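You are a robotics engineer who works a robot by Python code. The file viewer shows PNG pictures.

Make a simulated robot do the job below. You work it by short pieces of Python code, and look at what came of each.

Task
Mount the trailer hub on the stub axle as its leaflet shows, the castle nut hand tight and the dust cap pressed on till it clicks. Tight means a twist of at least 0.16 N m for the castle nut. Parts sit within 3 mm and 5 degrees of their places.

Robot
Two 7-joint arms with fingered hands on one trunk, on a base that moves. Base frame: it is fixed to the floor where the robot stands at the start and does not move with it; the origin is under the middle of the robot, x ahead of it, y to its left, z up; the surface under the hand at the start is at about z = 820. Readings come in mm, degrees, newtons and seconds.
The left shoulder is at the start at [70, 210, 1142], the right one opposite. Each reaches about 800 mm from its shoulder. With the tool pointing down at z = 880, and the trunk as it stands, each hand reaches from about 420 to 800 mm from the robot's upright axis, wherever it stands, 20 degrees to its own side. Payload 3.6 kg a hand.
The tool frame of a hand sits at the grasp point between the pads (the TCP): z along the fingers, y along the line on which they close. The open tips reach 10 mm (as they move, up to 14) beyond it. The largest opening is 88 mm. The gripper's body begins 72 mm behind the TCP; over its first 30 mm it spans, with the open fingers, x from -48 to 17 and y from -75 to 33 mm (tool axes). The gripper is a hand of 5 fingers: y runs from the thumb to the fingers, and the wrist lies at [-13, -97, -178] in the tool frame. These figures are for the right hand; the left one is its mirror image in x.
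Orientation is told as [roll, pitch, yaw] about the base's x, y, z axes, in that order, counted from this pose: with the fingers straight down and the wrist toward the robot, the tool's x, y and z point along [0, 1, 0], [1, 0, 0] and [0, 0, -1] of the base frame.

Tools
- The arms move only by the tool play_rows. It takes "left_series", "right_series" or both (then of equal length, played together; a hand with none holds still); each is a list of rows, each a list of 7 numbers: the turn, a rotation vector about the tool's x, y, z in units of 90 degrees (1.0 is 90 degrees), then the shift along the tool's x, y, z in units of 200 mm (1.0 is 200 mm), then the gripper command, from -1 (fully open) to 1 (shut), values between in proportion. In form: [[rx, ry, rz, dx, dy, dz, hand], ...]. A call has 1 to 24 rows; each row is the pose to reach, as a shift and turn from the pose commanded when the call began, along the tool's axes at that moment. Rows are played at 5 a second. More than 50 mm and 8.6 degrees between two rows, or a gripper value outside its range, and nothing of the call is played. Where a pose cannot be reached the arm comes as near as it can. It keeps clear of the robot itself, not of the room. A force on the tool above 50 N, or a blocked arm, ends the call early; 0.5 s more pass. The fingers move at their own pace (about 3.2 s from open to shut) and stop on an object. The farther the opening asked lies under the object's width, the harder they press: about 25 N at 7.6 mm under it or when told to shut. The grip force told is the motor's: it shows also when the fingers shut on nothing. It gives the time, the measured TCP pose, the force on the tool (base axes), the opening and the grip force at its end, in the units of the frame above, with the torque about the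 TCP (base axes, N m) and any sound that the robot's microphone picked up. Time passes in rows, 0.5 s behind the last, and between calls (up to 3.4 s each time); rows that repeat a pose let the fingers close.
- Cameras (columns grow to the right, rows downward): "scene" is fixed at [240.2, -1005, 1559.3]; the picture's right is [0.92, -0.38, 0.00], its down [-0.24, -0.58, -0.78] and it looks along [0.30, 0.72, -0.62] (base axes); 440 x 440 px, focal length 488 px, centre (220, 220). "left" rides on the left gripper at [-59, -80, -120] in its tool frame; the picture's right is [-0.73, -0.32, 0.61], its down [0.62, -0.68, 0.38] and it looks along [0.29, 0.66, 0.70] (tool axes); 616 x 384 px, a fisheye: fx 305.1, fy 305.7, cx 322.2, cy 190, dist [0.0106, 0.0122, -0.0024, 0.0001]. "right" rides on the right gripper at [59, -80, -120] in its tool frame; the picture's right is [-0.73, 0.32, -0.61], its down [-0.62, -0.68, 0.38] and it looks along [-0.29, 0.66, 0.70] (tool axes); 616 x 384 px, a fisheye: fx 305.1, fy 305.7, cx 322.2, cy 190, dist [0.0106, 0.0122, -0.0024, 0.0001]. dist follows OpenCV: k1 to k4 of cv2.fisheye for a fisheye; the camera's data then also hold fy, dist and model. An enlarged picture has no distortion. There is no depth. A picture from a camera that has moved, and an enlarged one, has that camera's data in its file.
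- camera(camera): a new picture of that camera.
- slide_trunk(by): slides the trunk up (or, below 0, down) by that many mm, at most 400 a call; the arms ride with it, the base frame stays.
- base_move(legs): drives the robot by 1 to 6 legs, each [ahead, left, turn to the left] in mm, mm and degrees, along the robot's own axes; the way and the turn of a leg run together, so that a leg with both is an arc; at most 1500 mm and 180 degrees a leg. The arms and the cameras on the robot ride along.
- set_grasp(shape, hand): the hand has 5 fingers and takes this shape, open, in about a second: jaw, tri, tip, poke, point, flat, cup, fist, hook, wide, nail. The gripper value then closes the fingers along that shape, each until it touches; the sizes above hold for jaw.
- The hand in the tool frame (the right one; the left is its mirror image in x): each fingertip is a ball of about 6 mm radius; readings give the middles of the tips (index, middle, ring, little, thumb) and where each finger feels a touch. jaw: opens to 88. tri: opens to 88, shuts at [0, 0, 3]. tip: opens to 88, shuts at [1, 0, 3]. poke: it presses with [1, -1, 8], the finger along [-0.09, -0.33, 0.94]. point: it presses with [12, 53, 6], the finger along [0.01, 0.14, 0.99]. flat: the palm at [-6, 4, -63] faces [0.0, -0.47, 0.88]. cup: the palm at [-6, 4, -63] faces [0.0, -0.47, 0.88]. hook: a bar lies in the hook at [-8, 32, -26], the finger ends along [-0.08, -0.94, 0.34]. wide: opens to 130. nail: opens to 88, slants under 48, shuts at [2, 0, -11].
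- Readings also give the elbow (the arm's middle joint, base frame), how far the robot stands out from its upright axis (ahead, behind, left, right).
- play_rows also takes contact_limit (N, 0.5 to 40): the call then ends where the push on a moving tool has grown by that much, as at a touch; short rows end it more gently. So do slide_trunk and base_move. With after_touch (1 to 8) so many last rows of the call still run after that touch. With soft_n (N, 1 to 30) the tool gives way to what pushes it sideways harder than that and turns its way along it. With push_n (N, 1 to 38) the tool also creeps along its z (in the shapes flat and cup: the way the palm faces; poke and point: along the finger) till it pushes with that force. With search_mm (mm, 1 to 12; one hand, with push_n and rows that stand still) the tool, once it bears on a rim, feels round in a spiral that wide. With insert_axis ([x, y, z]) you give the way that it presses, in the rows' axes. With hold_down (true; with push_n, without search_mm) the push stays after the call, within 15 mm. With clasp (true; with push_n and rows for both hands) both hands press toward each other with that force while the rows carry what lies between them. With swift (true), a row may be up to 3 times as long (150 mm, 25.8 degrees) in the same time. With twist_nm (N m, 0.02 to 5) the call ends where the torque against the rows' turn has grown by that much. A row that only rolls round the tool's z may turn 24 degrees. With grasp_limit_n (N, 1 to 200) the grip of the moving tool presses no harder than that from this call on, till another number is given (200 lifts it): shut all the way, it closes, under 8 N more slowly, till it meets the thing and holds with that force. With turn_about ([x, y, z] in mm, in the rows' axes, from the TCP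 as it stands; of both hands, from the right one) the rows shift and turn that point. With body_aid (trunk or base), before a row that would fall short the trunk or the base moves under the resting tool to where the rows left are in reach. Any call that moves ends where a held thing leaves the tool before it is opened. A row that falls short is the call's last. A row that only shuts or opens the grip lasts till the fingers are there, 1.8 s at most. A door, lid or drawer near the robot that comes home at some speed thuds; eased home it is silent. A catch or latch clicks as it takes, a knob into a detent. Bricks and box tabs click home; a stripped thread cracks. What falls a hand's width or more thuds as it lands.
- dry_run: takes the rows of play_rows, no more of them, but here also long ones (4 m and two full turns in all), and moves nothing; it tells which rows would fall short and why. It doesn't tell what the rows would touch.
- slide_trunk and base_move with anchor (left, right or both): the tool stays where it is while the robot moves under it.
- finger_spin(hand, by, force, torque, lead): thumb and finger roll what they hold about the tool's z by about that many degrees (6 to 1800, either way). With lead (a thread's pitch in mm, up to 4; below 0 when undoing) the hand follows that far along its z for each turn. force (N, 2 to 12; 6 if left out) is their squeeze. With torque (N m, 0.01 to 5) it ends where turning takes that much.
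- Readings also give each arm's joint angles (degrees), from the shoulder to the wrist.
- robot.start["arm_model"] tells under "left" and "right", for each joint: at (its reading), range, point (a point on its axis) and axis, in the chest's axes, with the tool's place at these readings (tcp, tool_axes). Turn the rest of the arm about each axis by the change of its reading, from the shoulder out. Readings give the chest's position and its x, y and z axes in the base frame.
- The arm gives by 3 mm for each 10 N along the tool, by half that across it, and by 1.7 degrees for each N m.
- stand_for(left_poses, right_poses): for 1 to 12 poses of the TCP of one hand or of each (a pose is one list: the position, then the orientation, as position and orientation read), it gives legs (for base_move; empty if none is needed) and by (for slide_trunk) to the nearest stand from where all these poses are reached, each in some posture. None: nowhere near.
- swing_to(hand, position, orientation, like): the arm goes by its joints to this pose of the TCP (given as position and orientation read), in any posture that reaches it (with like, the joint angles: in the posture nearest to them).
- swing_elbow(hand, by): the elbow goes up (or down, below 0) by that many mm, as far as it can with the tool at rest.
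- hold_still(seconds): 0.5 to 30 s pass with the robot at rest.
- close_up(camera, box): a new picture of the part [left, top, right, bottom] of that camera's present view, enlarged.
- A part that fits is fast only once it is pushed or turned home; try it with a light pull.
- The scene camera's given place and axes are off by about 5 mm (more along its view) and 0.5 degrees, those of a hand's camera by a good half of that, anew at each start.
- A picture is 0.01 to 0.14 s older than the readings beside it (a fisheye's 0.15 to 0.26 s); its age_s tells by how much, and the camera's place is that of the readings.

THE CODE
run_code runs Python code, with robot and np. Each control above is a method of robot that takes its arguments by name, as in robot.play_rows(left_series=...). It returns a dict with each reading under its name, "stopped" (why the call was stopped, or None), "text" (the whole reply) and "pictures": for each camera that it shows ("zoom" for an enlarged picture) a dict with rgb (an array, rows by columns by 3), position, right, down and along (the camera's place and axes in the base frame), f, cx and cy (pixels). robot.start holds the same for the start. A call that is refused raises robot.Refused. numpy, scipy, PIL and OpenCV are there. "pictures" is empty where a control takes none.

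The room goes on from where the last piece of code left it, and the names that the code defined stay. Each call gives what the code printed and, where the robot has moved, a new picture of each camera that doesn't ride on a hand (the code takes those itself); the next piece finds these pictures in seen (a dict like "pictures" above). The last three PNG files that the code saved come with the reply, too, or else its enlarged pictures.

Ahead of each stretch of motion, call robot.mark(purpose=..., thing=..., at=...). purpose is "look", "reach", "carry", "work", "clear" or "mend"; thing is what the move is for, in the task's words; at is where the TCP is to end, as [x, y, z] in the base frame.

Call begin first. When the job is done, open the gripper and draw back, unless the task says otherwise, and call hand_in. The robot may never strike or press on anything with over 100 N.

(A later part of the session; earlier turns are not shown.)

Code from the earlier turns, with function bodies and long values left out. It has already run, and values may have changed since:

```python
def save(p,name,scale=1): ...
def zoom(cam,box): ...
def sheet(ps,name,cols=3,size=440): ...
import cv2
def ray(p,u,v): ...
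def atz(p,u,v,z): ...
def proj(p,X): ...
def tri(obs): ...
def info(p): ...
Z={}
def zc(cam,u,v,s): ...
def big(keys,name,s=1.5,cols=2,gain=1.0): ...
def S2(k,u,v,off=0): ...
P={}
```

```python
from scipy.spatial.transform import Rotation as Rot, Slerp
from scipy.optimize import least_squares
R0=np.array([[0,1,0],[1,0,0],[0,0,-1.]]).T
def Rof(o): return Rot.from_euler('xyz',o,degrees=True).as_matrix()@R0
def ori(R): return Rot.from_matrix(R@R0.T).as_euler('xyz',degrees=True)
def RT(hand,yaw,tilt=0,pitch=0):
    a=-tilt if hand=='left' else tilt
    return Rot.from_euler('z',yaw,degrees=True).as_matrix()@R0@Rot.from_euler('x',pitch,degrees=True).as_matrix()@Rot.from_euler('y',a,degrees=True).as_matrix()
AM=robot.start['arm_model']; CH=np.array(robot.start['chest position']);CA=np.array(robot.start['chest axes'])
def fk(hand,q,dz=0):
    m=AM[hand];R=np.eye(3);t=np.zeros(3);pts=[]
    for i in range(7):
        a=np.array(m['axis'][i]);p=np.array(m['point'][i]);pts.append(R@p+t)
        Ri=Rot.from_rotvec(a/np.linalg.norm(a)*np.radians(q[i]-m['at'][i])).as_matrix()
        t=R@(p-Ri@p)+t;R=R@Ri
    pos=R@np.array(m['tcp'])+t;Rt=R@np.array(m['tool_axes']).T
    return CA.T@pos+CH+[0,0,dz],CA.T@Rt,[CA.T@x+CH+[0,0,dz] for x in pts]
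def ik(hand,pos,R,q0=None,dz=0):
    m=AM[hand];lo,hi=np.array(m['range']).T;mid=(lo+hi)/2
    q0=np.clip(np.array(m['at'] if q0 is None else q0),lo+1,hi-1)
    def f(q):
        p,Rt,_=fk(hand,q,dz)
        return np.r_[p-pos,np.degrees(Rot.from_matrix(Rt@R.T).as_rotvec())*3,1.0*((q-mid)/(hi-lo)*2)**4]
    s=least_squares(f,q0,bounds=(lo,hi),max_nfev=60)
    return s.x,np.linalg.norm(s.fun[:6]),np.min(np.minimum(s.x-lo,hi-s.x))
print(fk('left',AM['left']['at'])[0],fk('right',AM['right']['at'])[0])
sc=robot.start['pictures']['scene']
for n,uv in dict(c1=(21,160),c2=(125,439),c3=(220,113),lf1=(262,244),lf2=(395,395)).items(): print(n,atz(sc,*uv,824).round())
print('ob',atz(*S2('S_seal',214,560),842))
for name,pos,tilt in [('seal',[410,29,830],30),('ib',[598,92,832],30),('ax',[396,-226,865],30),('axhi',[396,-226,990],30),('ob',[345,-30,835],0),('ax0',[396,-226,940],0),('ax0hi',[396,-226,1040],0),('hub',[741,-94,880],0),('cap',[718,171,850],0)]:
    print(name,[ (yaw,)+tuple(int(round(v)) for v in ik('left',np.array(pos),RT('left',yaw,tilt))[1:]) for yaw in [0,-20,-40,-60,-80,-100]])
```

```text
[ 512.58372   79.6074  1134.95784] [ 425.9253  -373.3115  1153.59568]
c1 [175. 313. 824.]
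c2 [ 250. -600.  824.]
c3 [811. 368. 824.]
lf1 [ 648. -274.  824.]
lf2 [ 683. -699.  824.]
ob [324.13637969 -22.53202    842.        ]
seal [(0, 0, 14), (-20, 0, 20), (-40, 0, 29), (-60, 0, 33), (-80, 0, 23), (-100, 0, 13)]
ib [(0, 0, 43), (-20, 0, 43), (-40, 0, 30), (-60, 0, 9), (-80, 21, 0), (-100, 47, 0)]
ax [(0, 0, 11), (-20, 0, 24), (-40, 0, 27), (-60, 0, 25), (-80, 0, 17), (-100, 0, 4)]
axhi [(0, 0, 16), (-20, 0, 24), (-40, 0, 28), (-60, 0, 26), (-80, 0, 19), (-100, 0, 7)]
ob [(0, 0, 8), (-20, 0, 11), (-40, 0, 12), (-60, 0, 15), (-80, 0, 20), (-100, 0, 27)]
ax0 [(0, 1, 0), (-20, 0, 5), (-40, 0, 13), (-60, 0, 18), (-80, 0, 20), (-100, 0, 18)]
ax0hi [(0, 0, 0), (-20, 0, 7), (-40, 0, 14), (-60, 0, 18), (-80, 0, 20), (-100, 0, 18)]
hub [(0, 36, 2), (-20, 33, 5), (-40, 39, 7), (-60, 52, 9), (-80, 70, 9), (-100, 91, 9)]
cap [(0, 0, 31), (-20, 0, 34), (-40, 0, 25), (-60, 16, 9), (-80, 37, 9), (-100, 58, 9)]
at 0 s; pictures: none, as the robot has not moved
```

```python
for dz in [0,-80]:
  for name,pos,tilt in [('hub',[741,-94,880],0),('hubhi',[741,-94,960],0),('ax0',[396,-226,930],0),('ax0hi',[396,-226,1040],0),('washer',[443,-516,840],0),('nut',[452,-589,832],0)]:
    print(dz,name,[ (yaw,)+tuple(int(round(v)) for v in ik('right',np.array(pos),RT('right',yaw,tilt),dz=dz)[1:]) for yaw in [-40,-20,0,20,40,60,80,100,120]])
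print(robot.stand_for(right_poses=[[741,-94,880,0,0,0],[396,-226,930,0,0,20]]))
print(robot.stand_for(right_poses=[[741,-94,880,0,0,-17]]))
Z['L_ob']=zoom('left',[570,338,616,384]); print(info(Z['L_ob']))
Z['L_leaf']=zc('left',575,60,36)
Z['R_leaf']=zc('right',215,160,32);Z['R_leaf2']=zc('right',322,34,32)
big(['L_ob','L_leaf','R_leaf','R_leaf2'],'a.png',1,2)
```

```text
0 hub [(-40, 156, 0), (-20, 142, 0), (0, 132, 0), (20, 5, 0), (40, 42, 0), (60, 138, 0), (80, 150, 0), (100, 166, 0), (120, 185, 0)]
0 hubhi [(-40, 130, 0), (-20, 114, 0), (0, 102, 0), (20, 96, 0), (40, 98, 0), (60, 113, 0), (80, 139, 0), (100, 147, 0), (120, 169, 0)]
0 ax0 [(-40, 0, 2), (-20, 5, 0), (0, 5, 0), (20, 0, 2), (40, 0, 8), (60, 29, 0), (80, 0, 1), (100, 12, 0), (120, 38, 0)]
0 ax0hi [(-40, 0, 4), (-20, 0, 1), (0, 0, 1), (20, 0, 4), (40, 0, 5), (60, 38, 0), (80, 87, 0), (100, 27, 0), (120, 49, 0)]
0 washer [(-40, 0, 27), (-20, 0, 37), (0, 0, 2), (20, 0, 21), (40, 0, 14), (60, 0, 5), (80, 6, 0), (100, 20, 0), (120, 32, 0)]
0 nut [(-40, 0, 37), (-20, 0, 21), (0, 24, 0), (20, 0, 8), (40, 4, 0), (60, 23, 0), (80, 39, 0), (100, 53, 0), (120, 63, 0)]
-80 hub [(-40, 130, 0), (-20, 114, 0), (0, 102, 0), (20, 96, 0), (40, 98, 0), (60, 113, 0), (80, 139, 0), (100, 147, 0), (120, 169, 0)]
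-80 hubhi [(-40, 116, 0), (-20, 98, 0), (0, 85, 0), (20, 79, 0), (40, 82, 0), (60, 104, 0), (80, 137, 0), (100, 143, 0), (120, 166, 0)]
-80 ax0 [(-40, 0, 2), (-20, 3, 0), (0, 3, 0), (20, 0, 2), (40, 0, 7), (60, 37, 0), (80, 8, 0), (100, 23, 0), (120, 46, 0)]
-80 ax0hi [(-40, 0, 4), (-20, 0, 8), (0, 0, 8), (20, 0, 11), (40, 0, 3), (60, 38, 0), (80, 89, 0), (100, 139, 0), (120, 188, 0)]
-80 washer [(-40, 0, 33), (-20, 0, 35), (0, 2, 0), (20, 44, 0), (40, 0, 13), (60, 0, 12), (80, 0, 2), (100, 16, 0), (120, 29, 0)]
-80 nut [(-40, 0, 36), (-20, 0, 18), (0, 27, 0), (20, 0, 16), (40, 0, 14), (60, 1, 0), (80, 23, 0), (100, 41, 0), (120, 51, 0)]
{'stopped': None, 'text': 'legs: [[0.0, 0.0, 30.0]]\nby: -200.0', 'legs': [[0.0, 0.0, 30.0]], 'by': -200.0, 'pictures': {}}
{'stopped': None, 'text': 'legs: [[150.0, -75.0, 0.0]]\nby: 0.0', 'legs': [[150.0, -75.0, 0.0]], 'by': 0.0, 'pictures': {}}
{'position': array([ 435.9,   19.1, 1253. ]), 'right': array([-0.3233, -0.7253, -0.6079]), 'down': array([-0.6819,  0.6239, -0.3816]), 'along': array([ 0.6561,  0.2912, -0.6963]), 'f': 422.4, 'cx': -290.1, 'cy': -290.1, 'age_s': 0.205}
at 0 s; pictures: scene, a.png
```

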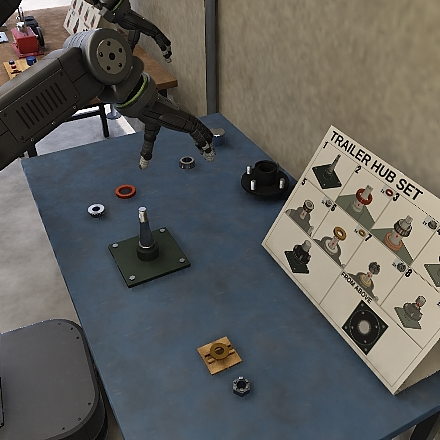

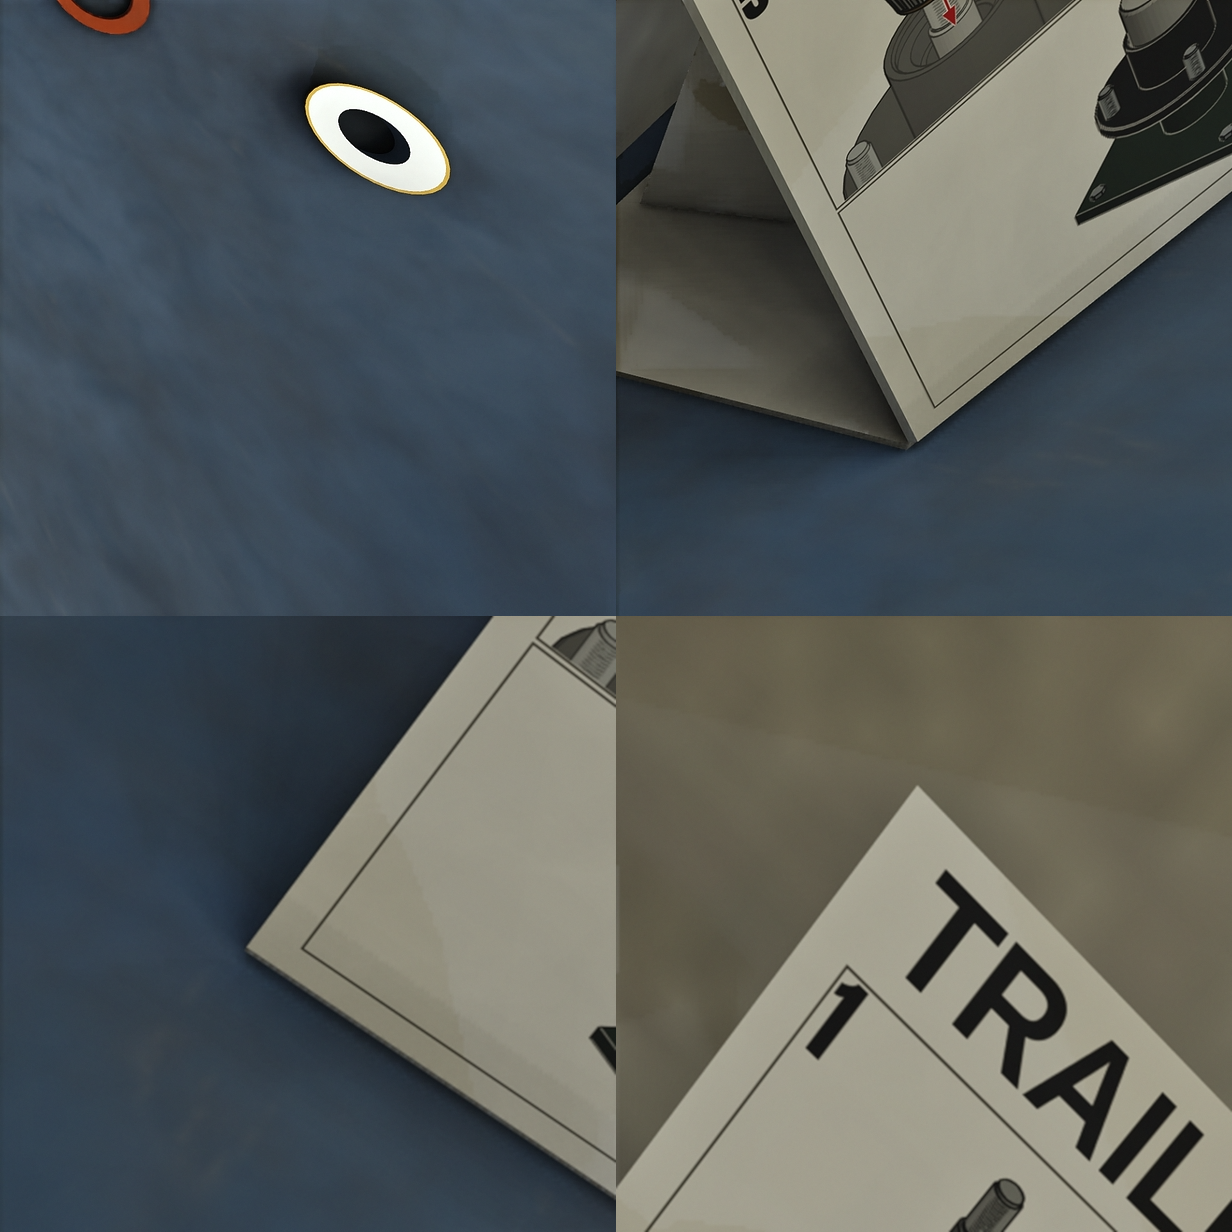

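```python
def rod(a,t):
    K=np.array([[0,-a[2],a[1]],[a[2],0,-a[0]],[-a[1],a[0],0]]);return np.eye(3)+np.sin(t)*K+(1-np.cos(t))*K@K
AX={h:np.array(AM[h]['axis'])/np.linalg.norm(AM[h]['axis'],axis=1)[:,None] for h in AM}
PT={h:np.array(AM[h]['point']) for h in AM}
def fkj(hand,q,dz=0):
    m=AM[hand];R=CA.T.copy();t=CH+[3,0,dz-2.5];ps=[];as_=[]
    for i in range(7):
        a=AX[hand][i];p=PT[hand][i];ps.append(R@p+t);as_.append(R@a)
        Ri=rod(a,np.radians(q[i]-m['at'][i]));t=R@(p-Ri@p)+t;R=R@Ri
    pos=R@np.array(m['tcp'])+t;ps=np.array(ps);as_=np.array(as_)
    J=np.vstack([np.cross(as_,pos-ps).T,as_.T*200])
    return pos,R@np.array(m['tool_axes']).T,J,ps
def ik1(hand,pos,R,q0,dz=0,n=80):
    lo,hi=np.array(AM[hand]['range']).T;q=np.array(q0,float)
    for it in range(n):
        p,Rt,J,ps=fkj(hand,q,dz)
        e=np.r_[pos-p,Rot.from_matrix(R@Rt.T).as_rotvec()*200]
        Ji=J.T@np.linalg.inv(J@J.T+100*np.eye(6))
        g=np.exp(-(q-lo)/15)-np.exp(-(hi-q)/15)
        dq=np.degrees(Ji@e)+((np.eye(7)-Ji@J)@g*15 if it<n-10 else 0)
        dq*=min(1,15/max(1e-9,np.abs(dq).max()))
        q=np.clip(q+dq,lo,hi)
    return q,np.linalg.norm(e),np.min(np.minimum(q-lo,hi-q)),ps[3]
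seeds={'A':[60,50,-40,90,90,-60,40],'B':[60,50,-40,90,-90,60,-140]}
for hand,items,yaws in [('right',[('hub',[741,-94,880]),('ax0',[396,-226,940]),('washer',[443,-516,840]),('nut',[452,-589,832])],[-20,0,20,40,60,80]),('left',[('hub',[741,-94,880]),('ax0',[396,-226,940]),('ob',[324,-22,835])],[0,-20,-40,-60,-80])]:
  for dz in [0,-120]:
    for name,pos in items:
        for s in (['A','B'] if hand=='right' else ['A']):
            print(hand,dz,name,s,[(yaw,)+tuple(int(round(v)) for v in ik1(hand,np.array(pos),RT(hand,yaw),seeds[s],dz)[1:3]) for yaw in yaws])
print(ik1('right',np.array([741,-94,880]),RT('right',20),seeds['A']))
print(ik1('right',np.array([396,-226,940]),RT('right',20),seeds['A']))
print(ik1('right',np.array([396,-226,940]),RT('right',20),seeds['B']))
```

```text
right 0 hub A [(-20, 0, 22), (0, 0, 29), (20, 0, 28), (40, 11, 3), (60, 35, 19), (80, 55, 13)]
right 0 hub B [(-20, 0, 22), (0, 0, 30), (20, 14, 0), (40, 166, 0), (60, 248, 0), (80, 333, 1)]
right 0 ax0 A [(-20, 17, 0), (0, 17, 0), (20, 0, 1), (40, 0, 7), (60, 0, 14), (80, 0, 20)]
right 0 ax0 B [(-20, 17, 0), (0, 17, 0), (20, 0, 1), (40, 0, 7), (60, 82, 0), (80, 159, 0)]
right 0 washer A [(-20, 0, 40), (0, 0, 46), (20, 0, 46), (40, 0, 29), (60, 0, 13), (80, 0, 1)]
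right 0 washer B [(-20, 0, 38), (0, 0, 1), (20, 170, 0), (40, 242, 0), (60, 438, 0), (80, 498, 0)]
right 0 nut A [(-20, 0, 51), (0, 0, 51), (20, 0, 34), (40, 0, 16), (60, 10, 0), (80, 98, 0)]
right 0 nut B [(-20, 0, 21), (0, 105, 0), (20, 215, 0), (40, 354, 0), (60, 455, 0), (80, 508, 0)]
right -120 hub A [(-20, 0, 16), (0, 0, 23), (20, 0, 25), (40, 3, 7), (60, 30, 10), (80, 55, 2)]
right -120 hub B [(-20, 0, 16), (0, 0, 24), (20, 6, 0), (40, 146, 0), (60, 203, 0), (80, 304, 0)]
right -120 ax0 A [(-20, 0, 1), (0, 0, 2), (20, 0, 5), (40, 0, 10), (60, 0, 13), (80, 0, 10)]
right -120 ax0 B [(-20, 0, 1), (0, 0, 2), (20, 0, 5), (40, 0, 7), (60, 59, 0), (80, 147, 0)]
right -120 washer A [(-20, 0, 35), (0, 0, 41), (20, 0, 34), (40, 0, 18), (60, 0, 1), (80, 39, 0)]
right -120 washer B [(-20, 0, 35), (0, 11, 0), (20, 128, 0), (40, 211, 0), (60, 454, 0), (80, 522, 0)]
right -120 nut A [(-20, 0, 37), (0, 0, 36), (20, 0, 23), (40, 0, 6), (60, 31, 0), (80, 139, 0)]
right -120 nut B [(-20, 0, 15), (0, 78, 0), (20, 179, 0), (40, 367, 0), (60, 427, 0), (80, 491, 0)]
left 0 hub A [(0, 39, 9), (-20, 48, 7), (-40, 57, 5), (-60, 60, 8), (-80, 98, 13)]
left 0 ax0 A [(0, 22, 0), (-20, 0, 4), (-40, 0, 12), (-60, 0, 17), (-80, 0, 19)]
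left 0 ob A [(0, 0, 5), (-20, 0, 8), (-40, 0, 8), (-60, 0, 10), (-80, 0, 15)]
left -120 hub A [(0, 40, 7), (-20, 39, 7), (-40, 47, 5), (-60, 64, 5), (-80, 88, 11)]
left -120 ax0 A [(0, 2, 0), (-20, 0, 7), (-40, 0, 13), (-60, 0, 18), (-80, 0, 19)]
left -120 ob A [(0, 0, 6), (-20, 0, 2), (-40, 0, 1), (-60, 0, 3), (-80, 0, 9)]
(array([ 79.67948265,   7.66229486, -81.47718354,  30.44134768,
        76.62812444, -47.8320645 ,   3.40119505]), np.float64(6.449103528242162e-10), np.float64(28.44134767704742), array([ 375.90198203, -223.54624946, 1090.12455629]))
(array([ 67.47369551,  81.79036463, -72.25334409, 142.99113917,
        58.23776458, -62.6607207 ,  47.25305996]), np.float64(5.26410522406617e-13), np.float64(1.0088608307065385), array([ 141.49449251, -510.82948067, 1121.92157939]))
(array([  70.25575909,   81.89256828,  -75.1692075 ,  142.98462611,
       -121.76200685,   62.2908782 , -132.48657452]), np.float64(1.4245070064110788e-13), np.float64(1.0153738887979955), array([ 141.74387767, -510.89728581, 1124.00410133]))
at 0 s; pictures: none, as the robot has not moved
```

```python
ST={'r':robot.start}
def show(r,hands=('left','right')):
    ST['r']={**ST['r'],**r}
    print('t',r.get('clock'),'stopped:',r['stopped'])
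    for h in hands:
        for k in r:
            if k.startswith(h): print(' ',k,r[k])
    for k in r:
        if not(k.startswith('left') or k.startswith('right')) and k not in('text','pictures','stopped','clock','chest axes','stands out','trunk travel left (down, up)'): print(' ',k,r[k])
robot.mark(purpose='reach',thing='grease seal (red ring)',at=[410,29,830])
r=robot.set_grasp(shape='tip',hand='left');show(r,['left'])
print(r['text'])
p=robot.camera(camera='left')['pictures']['left'];save(p,'a.png',2)
Z['S_lh0']=zoom('scene',[95,0,185,90]);Z['L_f0']=zoom('left',[230,130,350,250]);Z['L_t0']=zc('left',365,335,32)
big(['S_lh0','L_f0','L_t0'],'b.png',1,3,1.4)
```

```text
t 0.9 stopped: None
  left_position [515.8, 79.6, 1132.0]
  left_orientation [0.2, 0.2, 0.0]
  left_wrist_force [0.5, 1.0, -0.4]
  left_wrist_torque [0.0, -0.02, -0.03]
  left_opening 88.0
  left_gripper_force 0.0
  left_shape tip
  left_fingertips [[-0.1, 48.8, 2.1], [7.9, -3.4, -34.7], [20.8, -5.9, -41.7], [31.1, -8.4, -47.0], [0.3, -51.1, 1.1]]
  left_joint angles [122.7, 34.3, -98.2, 106.9, 83.4, -80.9, 73.3]
  left_elbow [298.5, 359.1, 1283.1]
  robot x, y, heading [-2.3, 0.5, 0.1]
  chest position [1.8, -2.0, 1143.4]
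clock: 0.9
left_position: [515.8, 79.6, 1132.0]
left_orientation: [0.2, 0.2, 0.0]
left_wrist_force: [0.5, 1.0, -0.4]
left_wrist_torque: [0.0, -0.02, -0.03]
left_opening: 88.0
left_gripper_force: 0.0
left_shape: tip
left_fingertips: [[-0.1, 48.8, 2.1], [7.9, -3.4, -34.7], [20.8, -5.9, -41.7], [31.1, -8.4, -47.0], [0.3, -51.1, 1.1]]
left_joint angles: [122.7, 34.3, -98.2, 106.9, 83.4, -80.9, 73.3]
left_elbow: [298.5, 359.1, 1283.1]
right_position: [429.6, -374.1, 1151.3]
right_orientation: [0.1, 0.1, 0.0]
right_wrist_force: [0.1, 0.0, -0.8]
right_wrist_torque: [0.02, -0.02, 0.03]
right_opening: 87.5
right_gripper_force: 0.1
right_shape: jaw
right_fingertips: [[4.6, 49.4, 1.9], [-8.7, 49.9, 3.3], [-23.4, 49.3, 0.0], [-36.0, 48.1, -16.3], [0.6, -50.2, 0.6]]
right_joint angles: [14.2, 108.4, 10.8, 116.3, -79.9, 71.2, -149.9]
right_elbow: [72.0, -499.9, 1247.1]
trunk travel left (down, up): [-678.0, 262.0]
robot x, y, heading: [-2.3, 0.5, 0.1]
stands out: [573.0, 267.0, 422.0, 575.0]
chest position: [1.8, -2.0, 1143.4]
chest axes: [[1.0, 0.0, -0.0022], [0.0, 1.0, 0.001], [0.0022, -0.001, 1.0]]
at 1 s; pictures: scene, a.png, b.png
```

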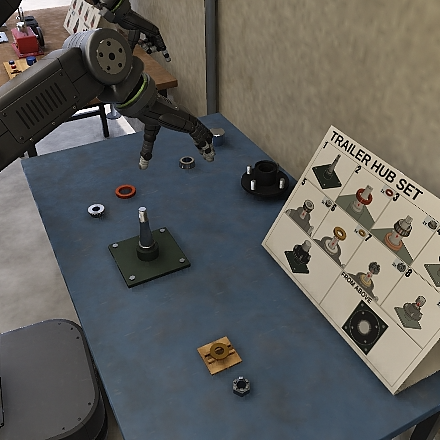

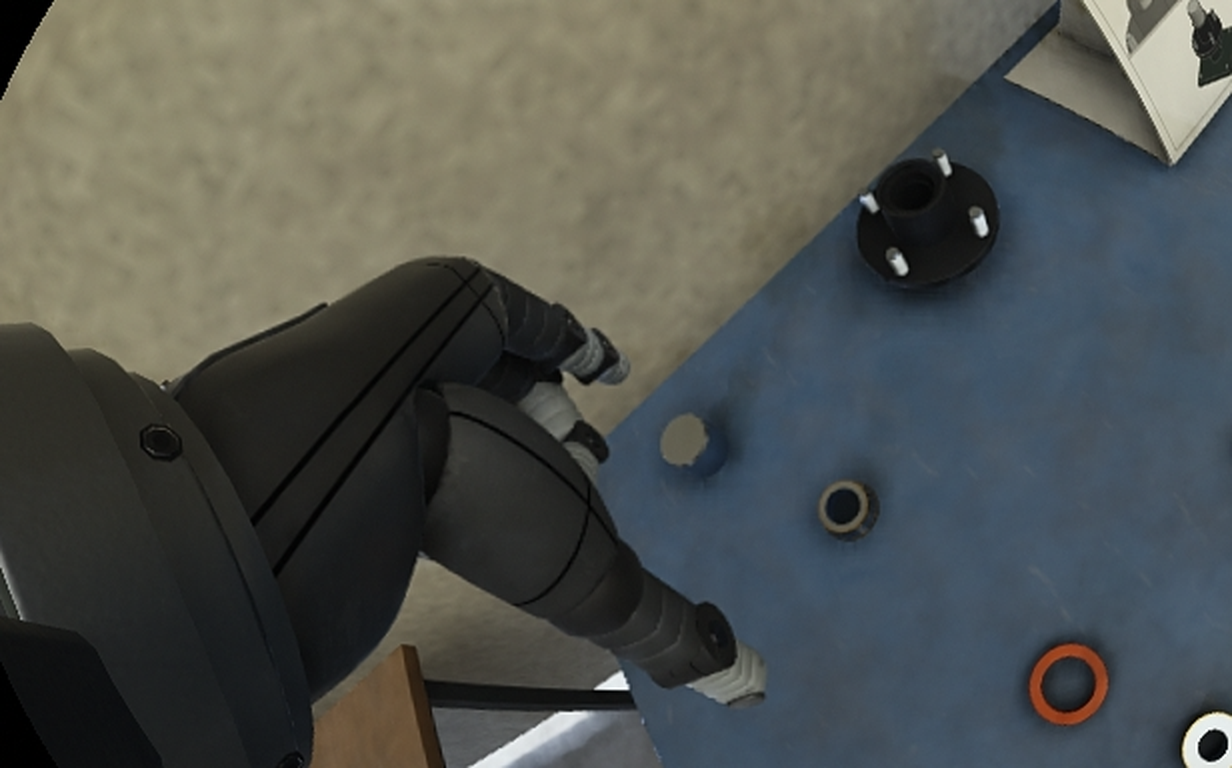

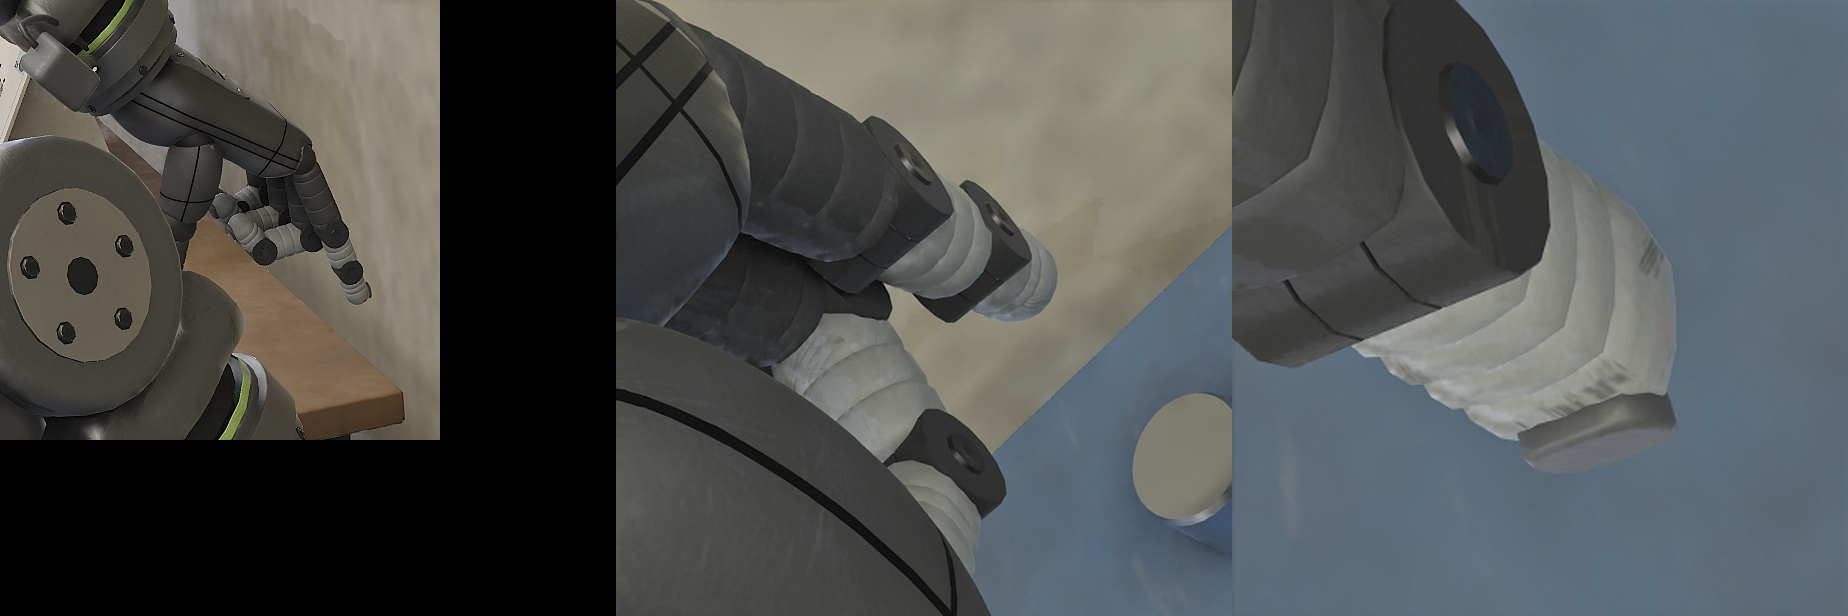

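```python
Z['S_leaf']=zoom('scene',[252,200,312,260]);Z['S_leaf2']=zoom('scene',[305,115,365,175]);Z['S_rt']=zoom('scene',[125,125,185,185]);Z['S_lh1']=zoom('scene',[125,15,180,70])
Z['R_f0']=zc('right',345,175,40)
big(['S_leaf','S_leaf2'],'a.png',2,2,1.2);big(['S_rt','S_lh1'],'b.png',2,2,1.4);big(['R_f0'],'c.png',1.5,1,1.2)
def tips_world(r,h):
    return np.array(r[h+'_fingertips'])@Rof(r[h+'_orientation']).T+np.array(r[h+'_position'])
print(proj(Z['L_f0'],tips_world(r,'left')).round(), proj(Z['L_t0'],tips_world(r,'left'))[4].round(),Z['L_f0']['f'],Z['L_t0']['f'])
print(2*proj(Z['S_lh1'],tips_world(r,'left')).round()+[880,0]);print(2*proj(Z['S_rt'],tips_world(r,'right'))[4].round(),2*proj(Z['S_ib'],tips_world(r,'right')).round()+[880,0])
print(1.5*proj(Z['R_f0'],tips_world(r,'right')).round())
r_tip0=r
```

```text
[[ 390.  284.]
 [ 221.  579.]
 [  64.  668.]
 [ -63.  748.]
 [ 730. 1112.]] [330. 330.] 1501.9 2220.2
[[1604.  774.]
 [1222.  552.]
 [1174.  476.]
 [1136.  418.]
 [ 936.  864.]]
[308. 644.] [[1372.  558.]
 [1424.  632.]
 [1472.  678.]
 [1508.  600.]
 [ 440.  768.]]
[[ 358.5  501. ]
 [ 516.   658.5]
 [ 738.   808.5]
 [1113.   862.5]
 [-373.5 2436. ]]
at 1 s; pictures: a.png, b.png, c.png
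```

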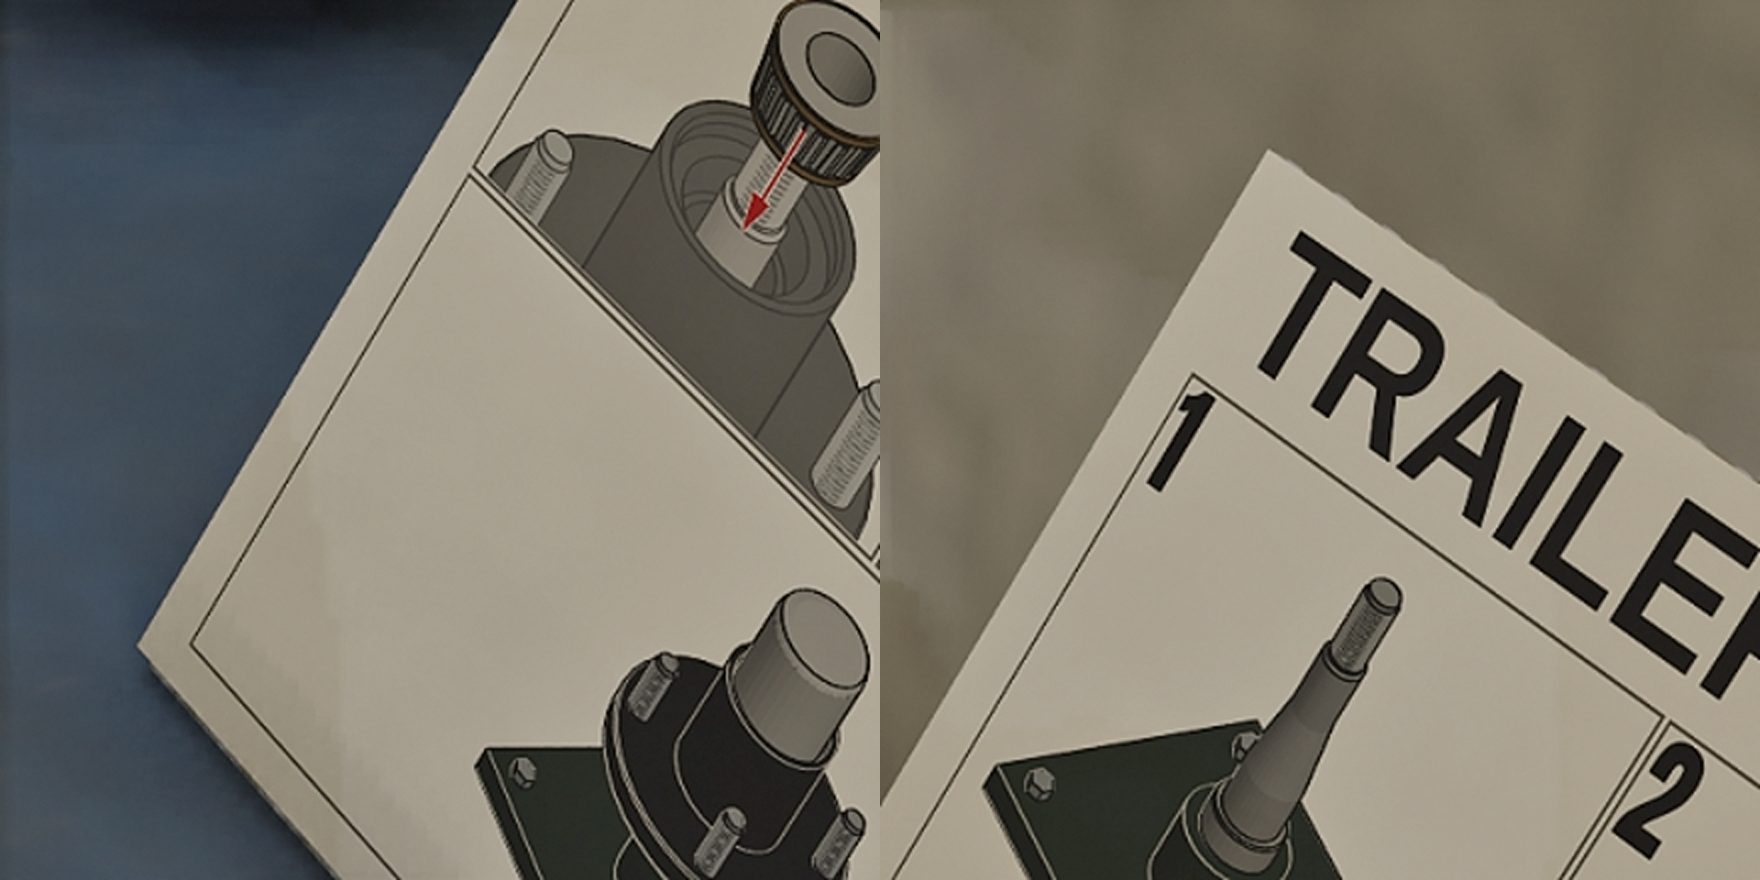

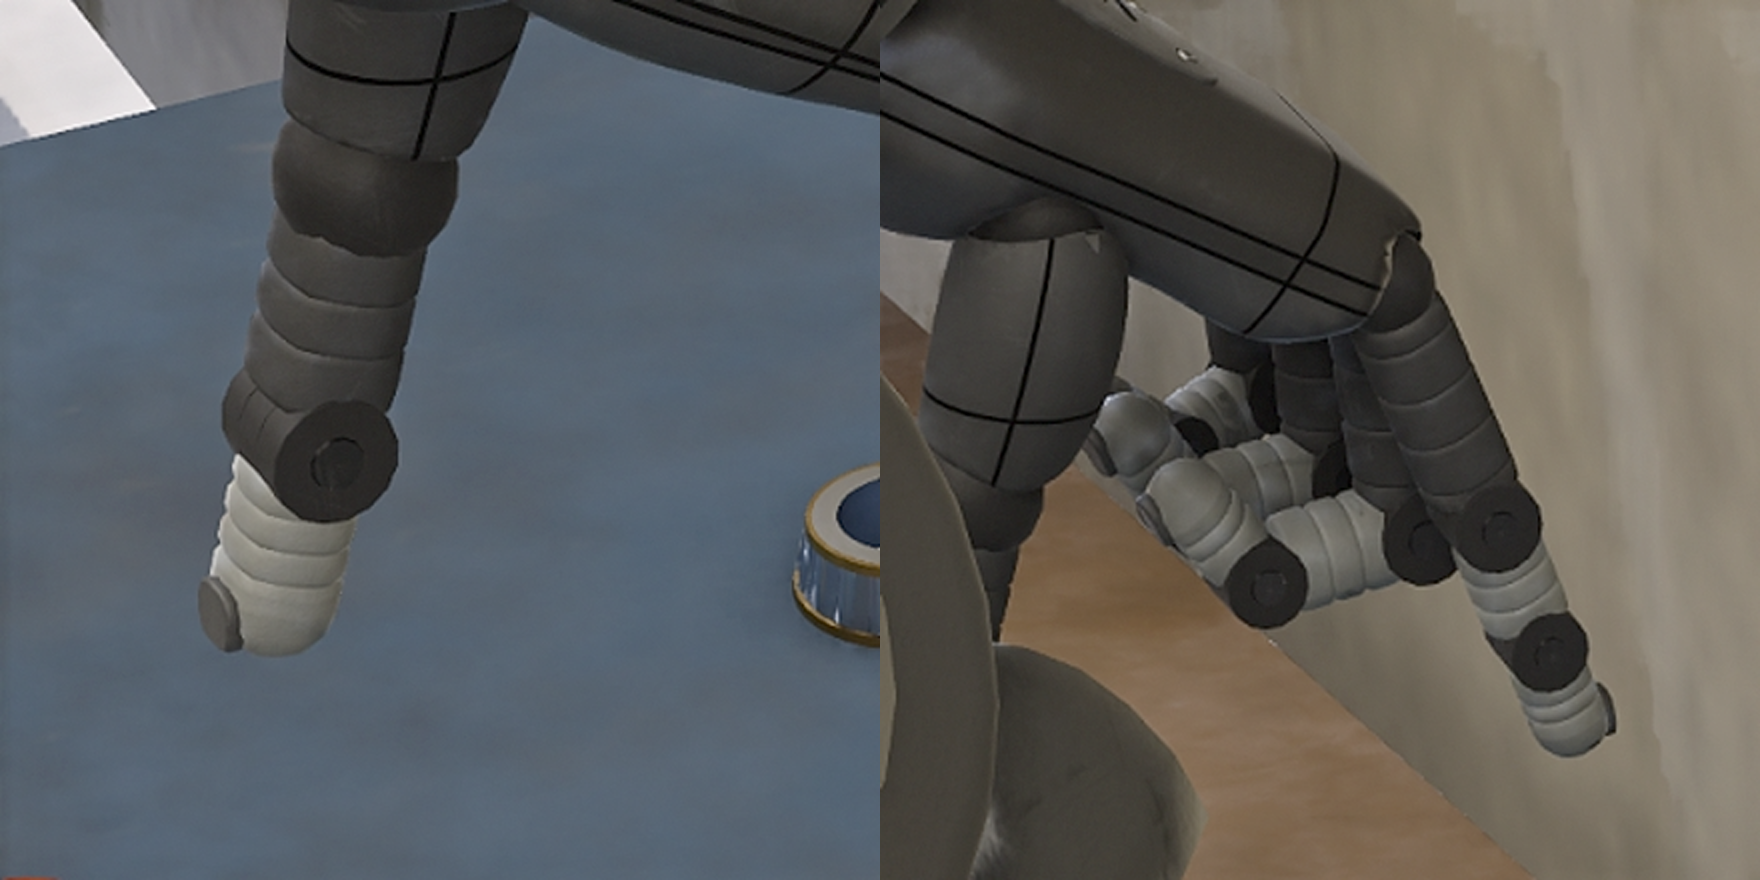

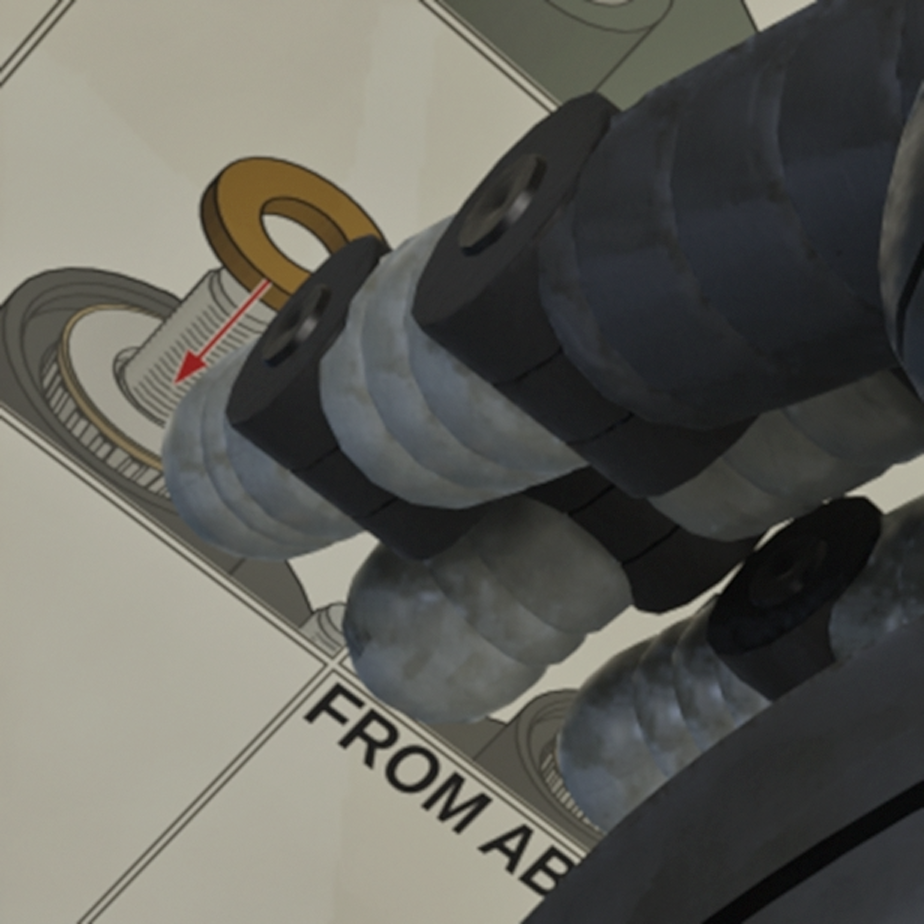

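```python
for k,p in Z.items(): p['cam']={'S':'scene','L':'left','R':'right'}[k[0]]
def zoom(cam,box):
    p=robot.close_up(camera=cam,box=[int(round(b)) for b in box])['pictures']['zoom'];p['cam']=cam;return p
def snap(cam):
    p=robot.camera(camera=cam)['pictures'][cam];p['cam']=cam;return p
def SS(k,u,v,s=1,ox=0,oy=0): return (Z[k],(u-ox+0.5)/s-0.5,(v-oy+0.5)/s-0.5)
P['lf_bl']=[S2('S_leaf',191,644),(Z['L_leaf'],935-616,407),(Z['R_leaf'],302,948-616)]
P['lf_ml']=[S2('S_leaf',469,175),(Z['L_leaf'],839-616,213),(Z['R_leaf'],533,643-616)]
P['lf_tl']=[S2('S_leaf2',1193,375,880),(Z['R_leaf2'],847-616,966-616)]
P['lf_t']=[S2('S_leaf2',1269,149,880),(Z['R_leaf2'],918-616,786-616)]
P['ob']=[S2('S_seal',214,559),(Z['L_ob'],373.3,135.8)]
P['li']=[S2('S_lh1',1570,718,880),(Z['L_f0'],397,277)]
P['lm']=[S2('S_lh1',1187,497,880)]
P['l_dip']=[S2('S_lh1',1551,653,880),(Z['L_f0'],998-616,215)]
P['l_pip']=[S2('S_lh1',1497,529,880),(Z['L_f0'],913-616,162)]
P['lm_dip']=[S2('S_lh1',1268,585,880),(Z['L_f0'],967-616,451)]
P['rt']=[S2('S_rt',277,600)]
P['ri']=[S2('S_ib',1322,497,880),SS('R_f0',266,458,1.5)]
P['rm']=[S2('S_ib',1385,572,880),SS('R_f0',445,626,1.5)]
P['rr']=[S2('S_ib',1441,610,880)]
tl=tips_world(r_tip0,'left');tr_=tips_world(robot.start,'right')
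KN={'li':(tl[0],0.7),'lm':(tl[1],0.8),'rt':(tr_[4],1.0),'ri':(tr_[0],0.8),'rm':(tr_[1],0.8),'rr':(tr_[2],0.8)}
SIG={k:0.25 for k in P}
for k in ['nut','tr1','tr2','tr3','cap','seal','li','lm','rt','ri','rm','rr']: SIG[k]=0.5
CAL={c:np.zeros(6) for c in ['scene','left','right']};SHOT={}
def shotid(p): return (p['cam'],)+tuple(np.round(p['position'],1))
def corr(p,d=None):
    if d is None: d=CAL[p['cam']]+SHOT.get(shotid(p),0)
    Rc=np.stack([p['right'],p['down'],p['along']],1);R2=Rc@Rot.from_rotvec(np.radians(d[3:])).as_matrix()
    q=dict(p);q['position']=p['position']+Rc@d[:3];q['right'],q['down'],q['along']=R2.T;return q
PX={}
LEVEL=[['b_mp','b_pp','b_pm','b_mm'],['s1','s2','s3','s4']]
def ba(verbose=True):
    names=list(P);shots=sorted({shotid(o[0]) for k in names for o in P[k] if o[0]['cam']!='scene'})
    X0=[KN[k][0] if k in KN else tri(P[k])[0] for k in names]
    x0=np.r_[np.zeros(18+6*len(shots)),np.ravel(X0)];cams=['scene','left','right'];ns=18+6*len(shots)
    def f(x):
        C={c:x[6*i:6*i+6] for i,c in enumerate(cams)};S={s:x[18+6*i:24+6*i] for i,s in enumerate(shots)};X=dict(zip(names,x[ns:].reshape(-1,3)))
        res=[C['scene']/[4,4,7,.4,.4,.4],C['left']/[2,2,3,.25,.25,.25],C['right']/[2,2,3,.25,.25,.25]]+[S[s]/[.3,.3,.3,.06,.06,.06] for s in shots]
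        cache={}
        for k in names:
            for p,u,v in P[k]:
                if id(p) not in cache: cache[id(p)]=corr(p,C[p['cam']]+S.get(shotid(p),0))
                o,d=ray(cache[id(p)],u,v);w=X[k]-o;res.append((w-d*(w@d))/SIG.get(k,0.25))
            if k in KN: res.append((X[k]-KN[k][0])/KN[k][1])
        for L in LEVEL:
            z=np.array([X[k][2] for k in L]);res.append((z-z.mean())/0.1)
        res.append((X['top']-np.mean([X[k] for k in LEVEL[0]],0))[:2]/0.1)
        return np.concatenate(res)
    s=least_squares(f,x0,loss='soft_l1',f_scale=2,max_nfev=25)
    x=s.x;cov=np.linalg.inv(s.jac.T@s.jac);sd=np.sqrt(np.diag(cov))
    for i,c in enumerate(cams): CAL[c]=x[6*i:6*i+6];print(c,CAL[c].round(2),sd[6*i:6*i+6].round(2))
    for i,sh in enumerate(shots): SHOT[sh]=x[18+6*i:24+6*i]
    for i,k in enumerate(names):
        PX[k]=x[ns+3*i:ns+3*i+3]
        e=[np.linalg.norm(np.cross(PX[k]-ray(corr(p),u,v)[0],ray(corr(p),u,v)[1])) for p,u,v in P[k]]
        if verbose is True or (verbose and k in verbose): print(k,PX[k].round(1),sd[ns+3*i:ns+3*i+3].round(1),np.round(e,2))
    print('cost',s.cost,len(s.fun))
np.set_printoptions(suppress=True,linewidth=200)
ba()
def totool(r,h,X): return (np.array(X)-r[h+'_position'])@Rof(r[h+'_orientation'])
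for k in ['l_dip','l_pip','lm_dip']: print(k,totool(r_tip0,'left',PX[k]).round(1))
```

```text
scene [ 3.81  2.53  2.52 -0.24 -0.02  0.22] [1.42 1.28 2.96 0.09 0.09 0.08]
left [ 0.39  1.13 -0.91  0.03 -0.3  -0.28] [0.87 0.82 0.96 0.13 0.16 0.11]
right [ 3.33  1.35 -1.34 -0.1   0.08  0.2 ] [0.77 0.7  0.83 0.11 0.11 0.1 ]
b_mp [ 338.6 -174.3  836. ] [0.8 1.  1.4] [0.08 0.04]
b_pp [ 449.9 -165.2  835.9] [0.7 0.9 1.4] [0.11 0.08]
b_pm [ 458.7 -276.4  836. ] [0.7 0.8 1.4] [0.25 0.2 ]
b_mm [ 347.8 -285.4  835.9] [0.8 0.8 1.4] [0.19 0.14]
top [ 398.8 -225.3  955.3] [0.7 0.8 1. ] [0.09 0.06]
s1 [724.4 -49.8 875.3] [1.1 1.  1.3] [0.33 0.29 0.13]
s2 [ 702.9 -118.5  875.4] [1.  0.9 1.2] [0.11 0.21 0.23]
s3 [ 771.3 -139.5  875.4] [1.2 0.9 1.3] [0.03 0.11 0.11]
s4 [793.1 -71.3 875.4] [1.3 1.  1.3] [0.06 0.07]
seal [412.   29.4 830.4] [0.8 1.1 1.4] [0.28 0.28]
ib [603.4  95.8 837.1] [0.9 1.3 1.5] [0.04 0.05 0.07]
cap [726.5 178.1 858.2] [1.5 1.9 1.8] [0.38 0.15 0.24]
nut [ 451.6 -594.7  836.2] [1.  1.5 1.4] [0.31 0.31]
tr1 [ 411.2 -494.1  825.1] [0.9 1.2 1.4] [0.03 0.03]
tr2 [ 469.7 -489.9  826.3] [0.9 1.2 1.4] [0.11 0.11]
tr3 [ 416.3 -553.3  825.4] [1.  1.4 1.4] [0.11 0.11]
lf_bl [ 646.8 -296.2  833.2] [1.  0.9 1.4] [0.04 0.04 0.01]
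lf_ml [ 689.6 -292.8  907.8] [1.  0.8 1.1] [0.03 0.04 0.07]
lf_tl [ 776.8 -285.9 1059.5] [1.2 0.8 0.8] [0.02 0.02]
lf_t [ 791.2 -275.8 1086.1] [1.3 0.8 0.8] [0.08 0.08]
ob [326.5 -26.  836. ] [0.8 1.  1.2] [0. 0.]
li [ 564.7   79.5 1129.7] [0.6 0.6 0.6] [0.29 0.27]
lm [ 512.9   87.3 1166.8] [0.6 0.8 0.6] [0.17]
l_dip [ 560.4   71.8 1142.6] [0.7 0.9 0.7] [0.14 0.15]
l_pip [ 552.9   68.9 1162.5] [0.7 0.9 0.7] [0.21 0.21]
lm_dip [ 521.5   77.4 1156.7] [0.7 1.  0.7] [0.5 0.5]
rt [ 380.1 -373.7 1149.9] [0.7 0.9 0.8] [0.22]
ri [ 478.6 -368.3 1149. ] [0.6 0.6 0.6] [0.41 0.24]
rm [ 479.6 -382.6 1147.8] [0.5 0.6 0.5] [0.1  0.11]
rr [ 479.7 -397.1 1151.4] [0.6 0.7 0.6] [0.22]
cost 18.188315857530192 262
l_dip [ -7.8  44.6 -10.8]
l_pip [-10.6  37.  -30.6]
lm_dip [ -2.1   5.6 -24.7]
at 1 s; pictures: none, as the robot has not moved
```

```python
def plane_tool(o,r,h,x):
    a,d=ray(corr(o[0]),o[1],o[2]);a=totool(r,h,a);d=d@Rof(r[h+'_orientation']);return (a+d*(x-a[0])/d[0]).round(1)
for n,uv,x in [('mPIP',(1422,541),-1),('rPIP',(1352,470),13),('lDIP',(1185,447),26),('lPIP',(1285,400),27)]: print(n,plane_tool(S2('S_lh1',*uv,880),r_tip0,'left',x))
def circ(c,rad,n=(0,0,1),N=90):
    n=np.array(n,float);n/=np.linalg.norm(n);a=np.array([1,0,0.])-n*n[0];a/=np.linalg.norm(a);b=np.cross(n,a)
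    t=np.linspace(0,2*np.pi,N,endpoint=False);return np.array(c)+rad*(np.outer(np.cos(t),a)+np.outer(np.sin(t),b))
def onaxis(obs,xy):
    def f(x): return [np.linalg.norm(atz(corr(p),u,v,x[0])[:2]-xy)-x[1] for p,u,v in obs]
    p,u,v=obs[0];o,d=ray(corr(p),u,v);z0=(o+d*np.linalg.norm(xy-o[:2])/np.linalg.norm(d[:2]))[2]
    s=least_squares(f,[z0,10]);return 'z %.1f dia %.1f'%(s.x[0],2*s.x[1]),np.round(s.fun,1)
A=PX['top'][:2]
def m(name,k,pts,xy,off=880): print(name,*onaxis([S2(k,u,v,off) for u,v in pts],xy))
m('topface','S_spin',[(1218,92),(1316,84),(1270,119),(1266,58)],A)
m('thr top','S_spin',[(1211,104),(1327,96),(1272,136)],A)
m('thr bot','S_spin',[(1228,238),(1342,228),(1287,269)],A)
m('j top','S_spin',[(1219,249),(1355,235),(1290,285)],A)
m('j bot','S_spin',[(1234,360),(1368,348),(1300,398)],A)
m('ij bot','S_spin',[(1240,586),(1421,570),(1333,637)],A)
m('sj top','S_spin',[(1214,594),(1448,574),(1333,660)],A)
m('sj bot','S_spin',[(1221,638),(1450,616),(1338,703)],A)
m('boss top','S_spin',[(1174,644),(1502,614),(1340,737)],A)
m('boss bot','S_spin',[(1192,768),(1512,735),(1350,858)],A)
m('seal o','S_seal',[(510,294),(811,264),(660,368),(665,195)],PX['seal'][:2],0)
m('seal i','S_seal',[(555,290),(766,270),(660,340),(662,220)],PX['seal'][:2],0)
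m('seal b','S_seal',[(514,334),(816,304),(660,407)],PX['seal'][:2],0)
m('ib o','S_ib',[(973,630),(1195,626),(1084,687),(1084,570)],PX['ib'][:2])
m('ib i','S_ib',[(1006,629),(1162,626),(1084,669),(1084,587)],PX['ib'][:2])
m('ib b','S_ib',[(960,708),(1218,703),(1088,775)],PX['ib'][:2])
m('ob o','S_seal',[(90,573),(340,546),(215,635),(215,487)],PX['ob'][:2],0)
m('ob i','S_seal',[(153,566),(276,553),(214,596),(214,523)],PX['ob'][:2],0)
m('ob b','S_seal',[(120,645),(333,620),(225,696)],PX['ob'][:2],0)
H=np.mean([PX[k] for k in LEVEL[1]],0)[:2];print('hub',H)
m('hub top','S_hub',[(1161,248),(1512,252),(1335,347),(1337,156)],H)
m('hub rim in','S_hub',[(1182,246),(1492,250),(1335,334),(1337,167)],H)
m('hub nose bot','S_hub',[(1150,450),(1497,455),(1322,551)],H)
m('hub flange','S_hub',[(958,455),(1689,478),(1310,670)],H)
m('hub flange b','S_hub',[(957,500),(1687,520),(1310,714)],H)
m('hub cup','S_hub',[(1222,270),(1445,272),(1335,212)],H)
m('hub bore','S_hub',[(1247,312),(1418,314),(1335,267)],H)
m('cap','S_ib',[(1676,192),(1560,254)],PX['cap'][:2])
m('cap b','S_ib',[(1676,350),(1555,416)],PX['cap'][:2])
```

```text
mPIP [ -1.   28.6 -27.1]
rPIP [ 13.   23.  -33.5]
lDIP [ 26.    2.1 -35.4]
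lPIP [ 27.   17.7 -39.7]
topface z 955.2 dia 13.7 [-0.1 -0.1  0.1  0.1]
thr top z 953.0 dia 15.9 [-0.   0.1 -0. ]
thr bot z 929.6 dia 15.8 [ 0.1 -0.1  0. ]
j top z 927.9 dia 18.9 [-0.  0. -0.]
j bot z 907.5 dia 18.9 [ 0.1 -0.1  0. ]
ij bot z 865.5 dia 26.1 [ 0. -0.  0.]
sj top z 864.5 dia 33.8 [ 0. -0.  0.]
sj bot z 855.9 dia 33.3 [ 0.2 -0.2  0. ]
boss top z 855.8 dia 47.6 [-0.2  0.2 -0. ]
boss bot z 831.7 dia 47.2 [ 0.1 -0.1  0. ]
seal o z 830.3 dia 50.5 [-0.5  0.3  0.1  0.1]
seal i z 830.5 dia 35.2 [-0.4  0.4 -0.   0. ]
seal b z 822.3 dia 50.6 [-0.2  0.2 -0. ]
ib o z 837.2 dia 38.9 [ 0.1  0.1 -0.1 -0.1]
ib i z 837.2 dia 27.3 [ 0.1  0.1 -0.1 -0.1]
ib b z 821.2 dia 45.7 [-0.2  0.2 -0. ]
ob o z 835.8 dia 39.3 [-0.2  0.1  0.1  0.1]
ob i z 835.9 dia 19.4 [-0.1  0.   0.   0.1]
ob b z 821.4 dia 33.7 [ 0.3 -0.4  0.1]
hub [747.93699193 -94.76189286]
hub top z 892.1 dia 58.0 [-0.1 -0.1  0.1  0.1]
hub rim in z 892.2 dia 51.0 [-0.   0.1 -0.  -0. ]
hub nose bot z 851.9 dia 58.3 [-0.  0.  0.]
hub flange z 850.8 dia 122.7 [ 0.1 -0.1 -0. ]
hub flange b z 842.1 dia 123.1 [-0.1  0.1  0. ]
hub cup z 887.7 dia 36.9 [ 0.2 -0.3  0. ]
hub bore z 879.6 dia 28.3 [-0.  0. -0.]
cap z 855.2 dia 46.5 [0. 0.]
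cap b z 821.0 dia 46.8 [-0.  0.]
at 1 s; pictures: none, as the robot has not moved
```

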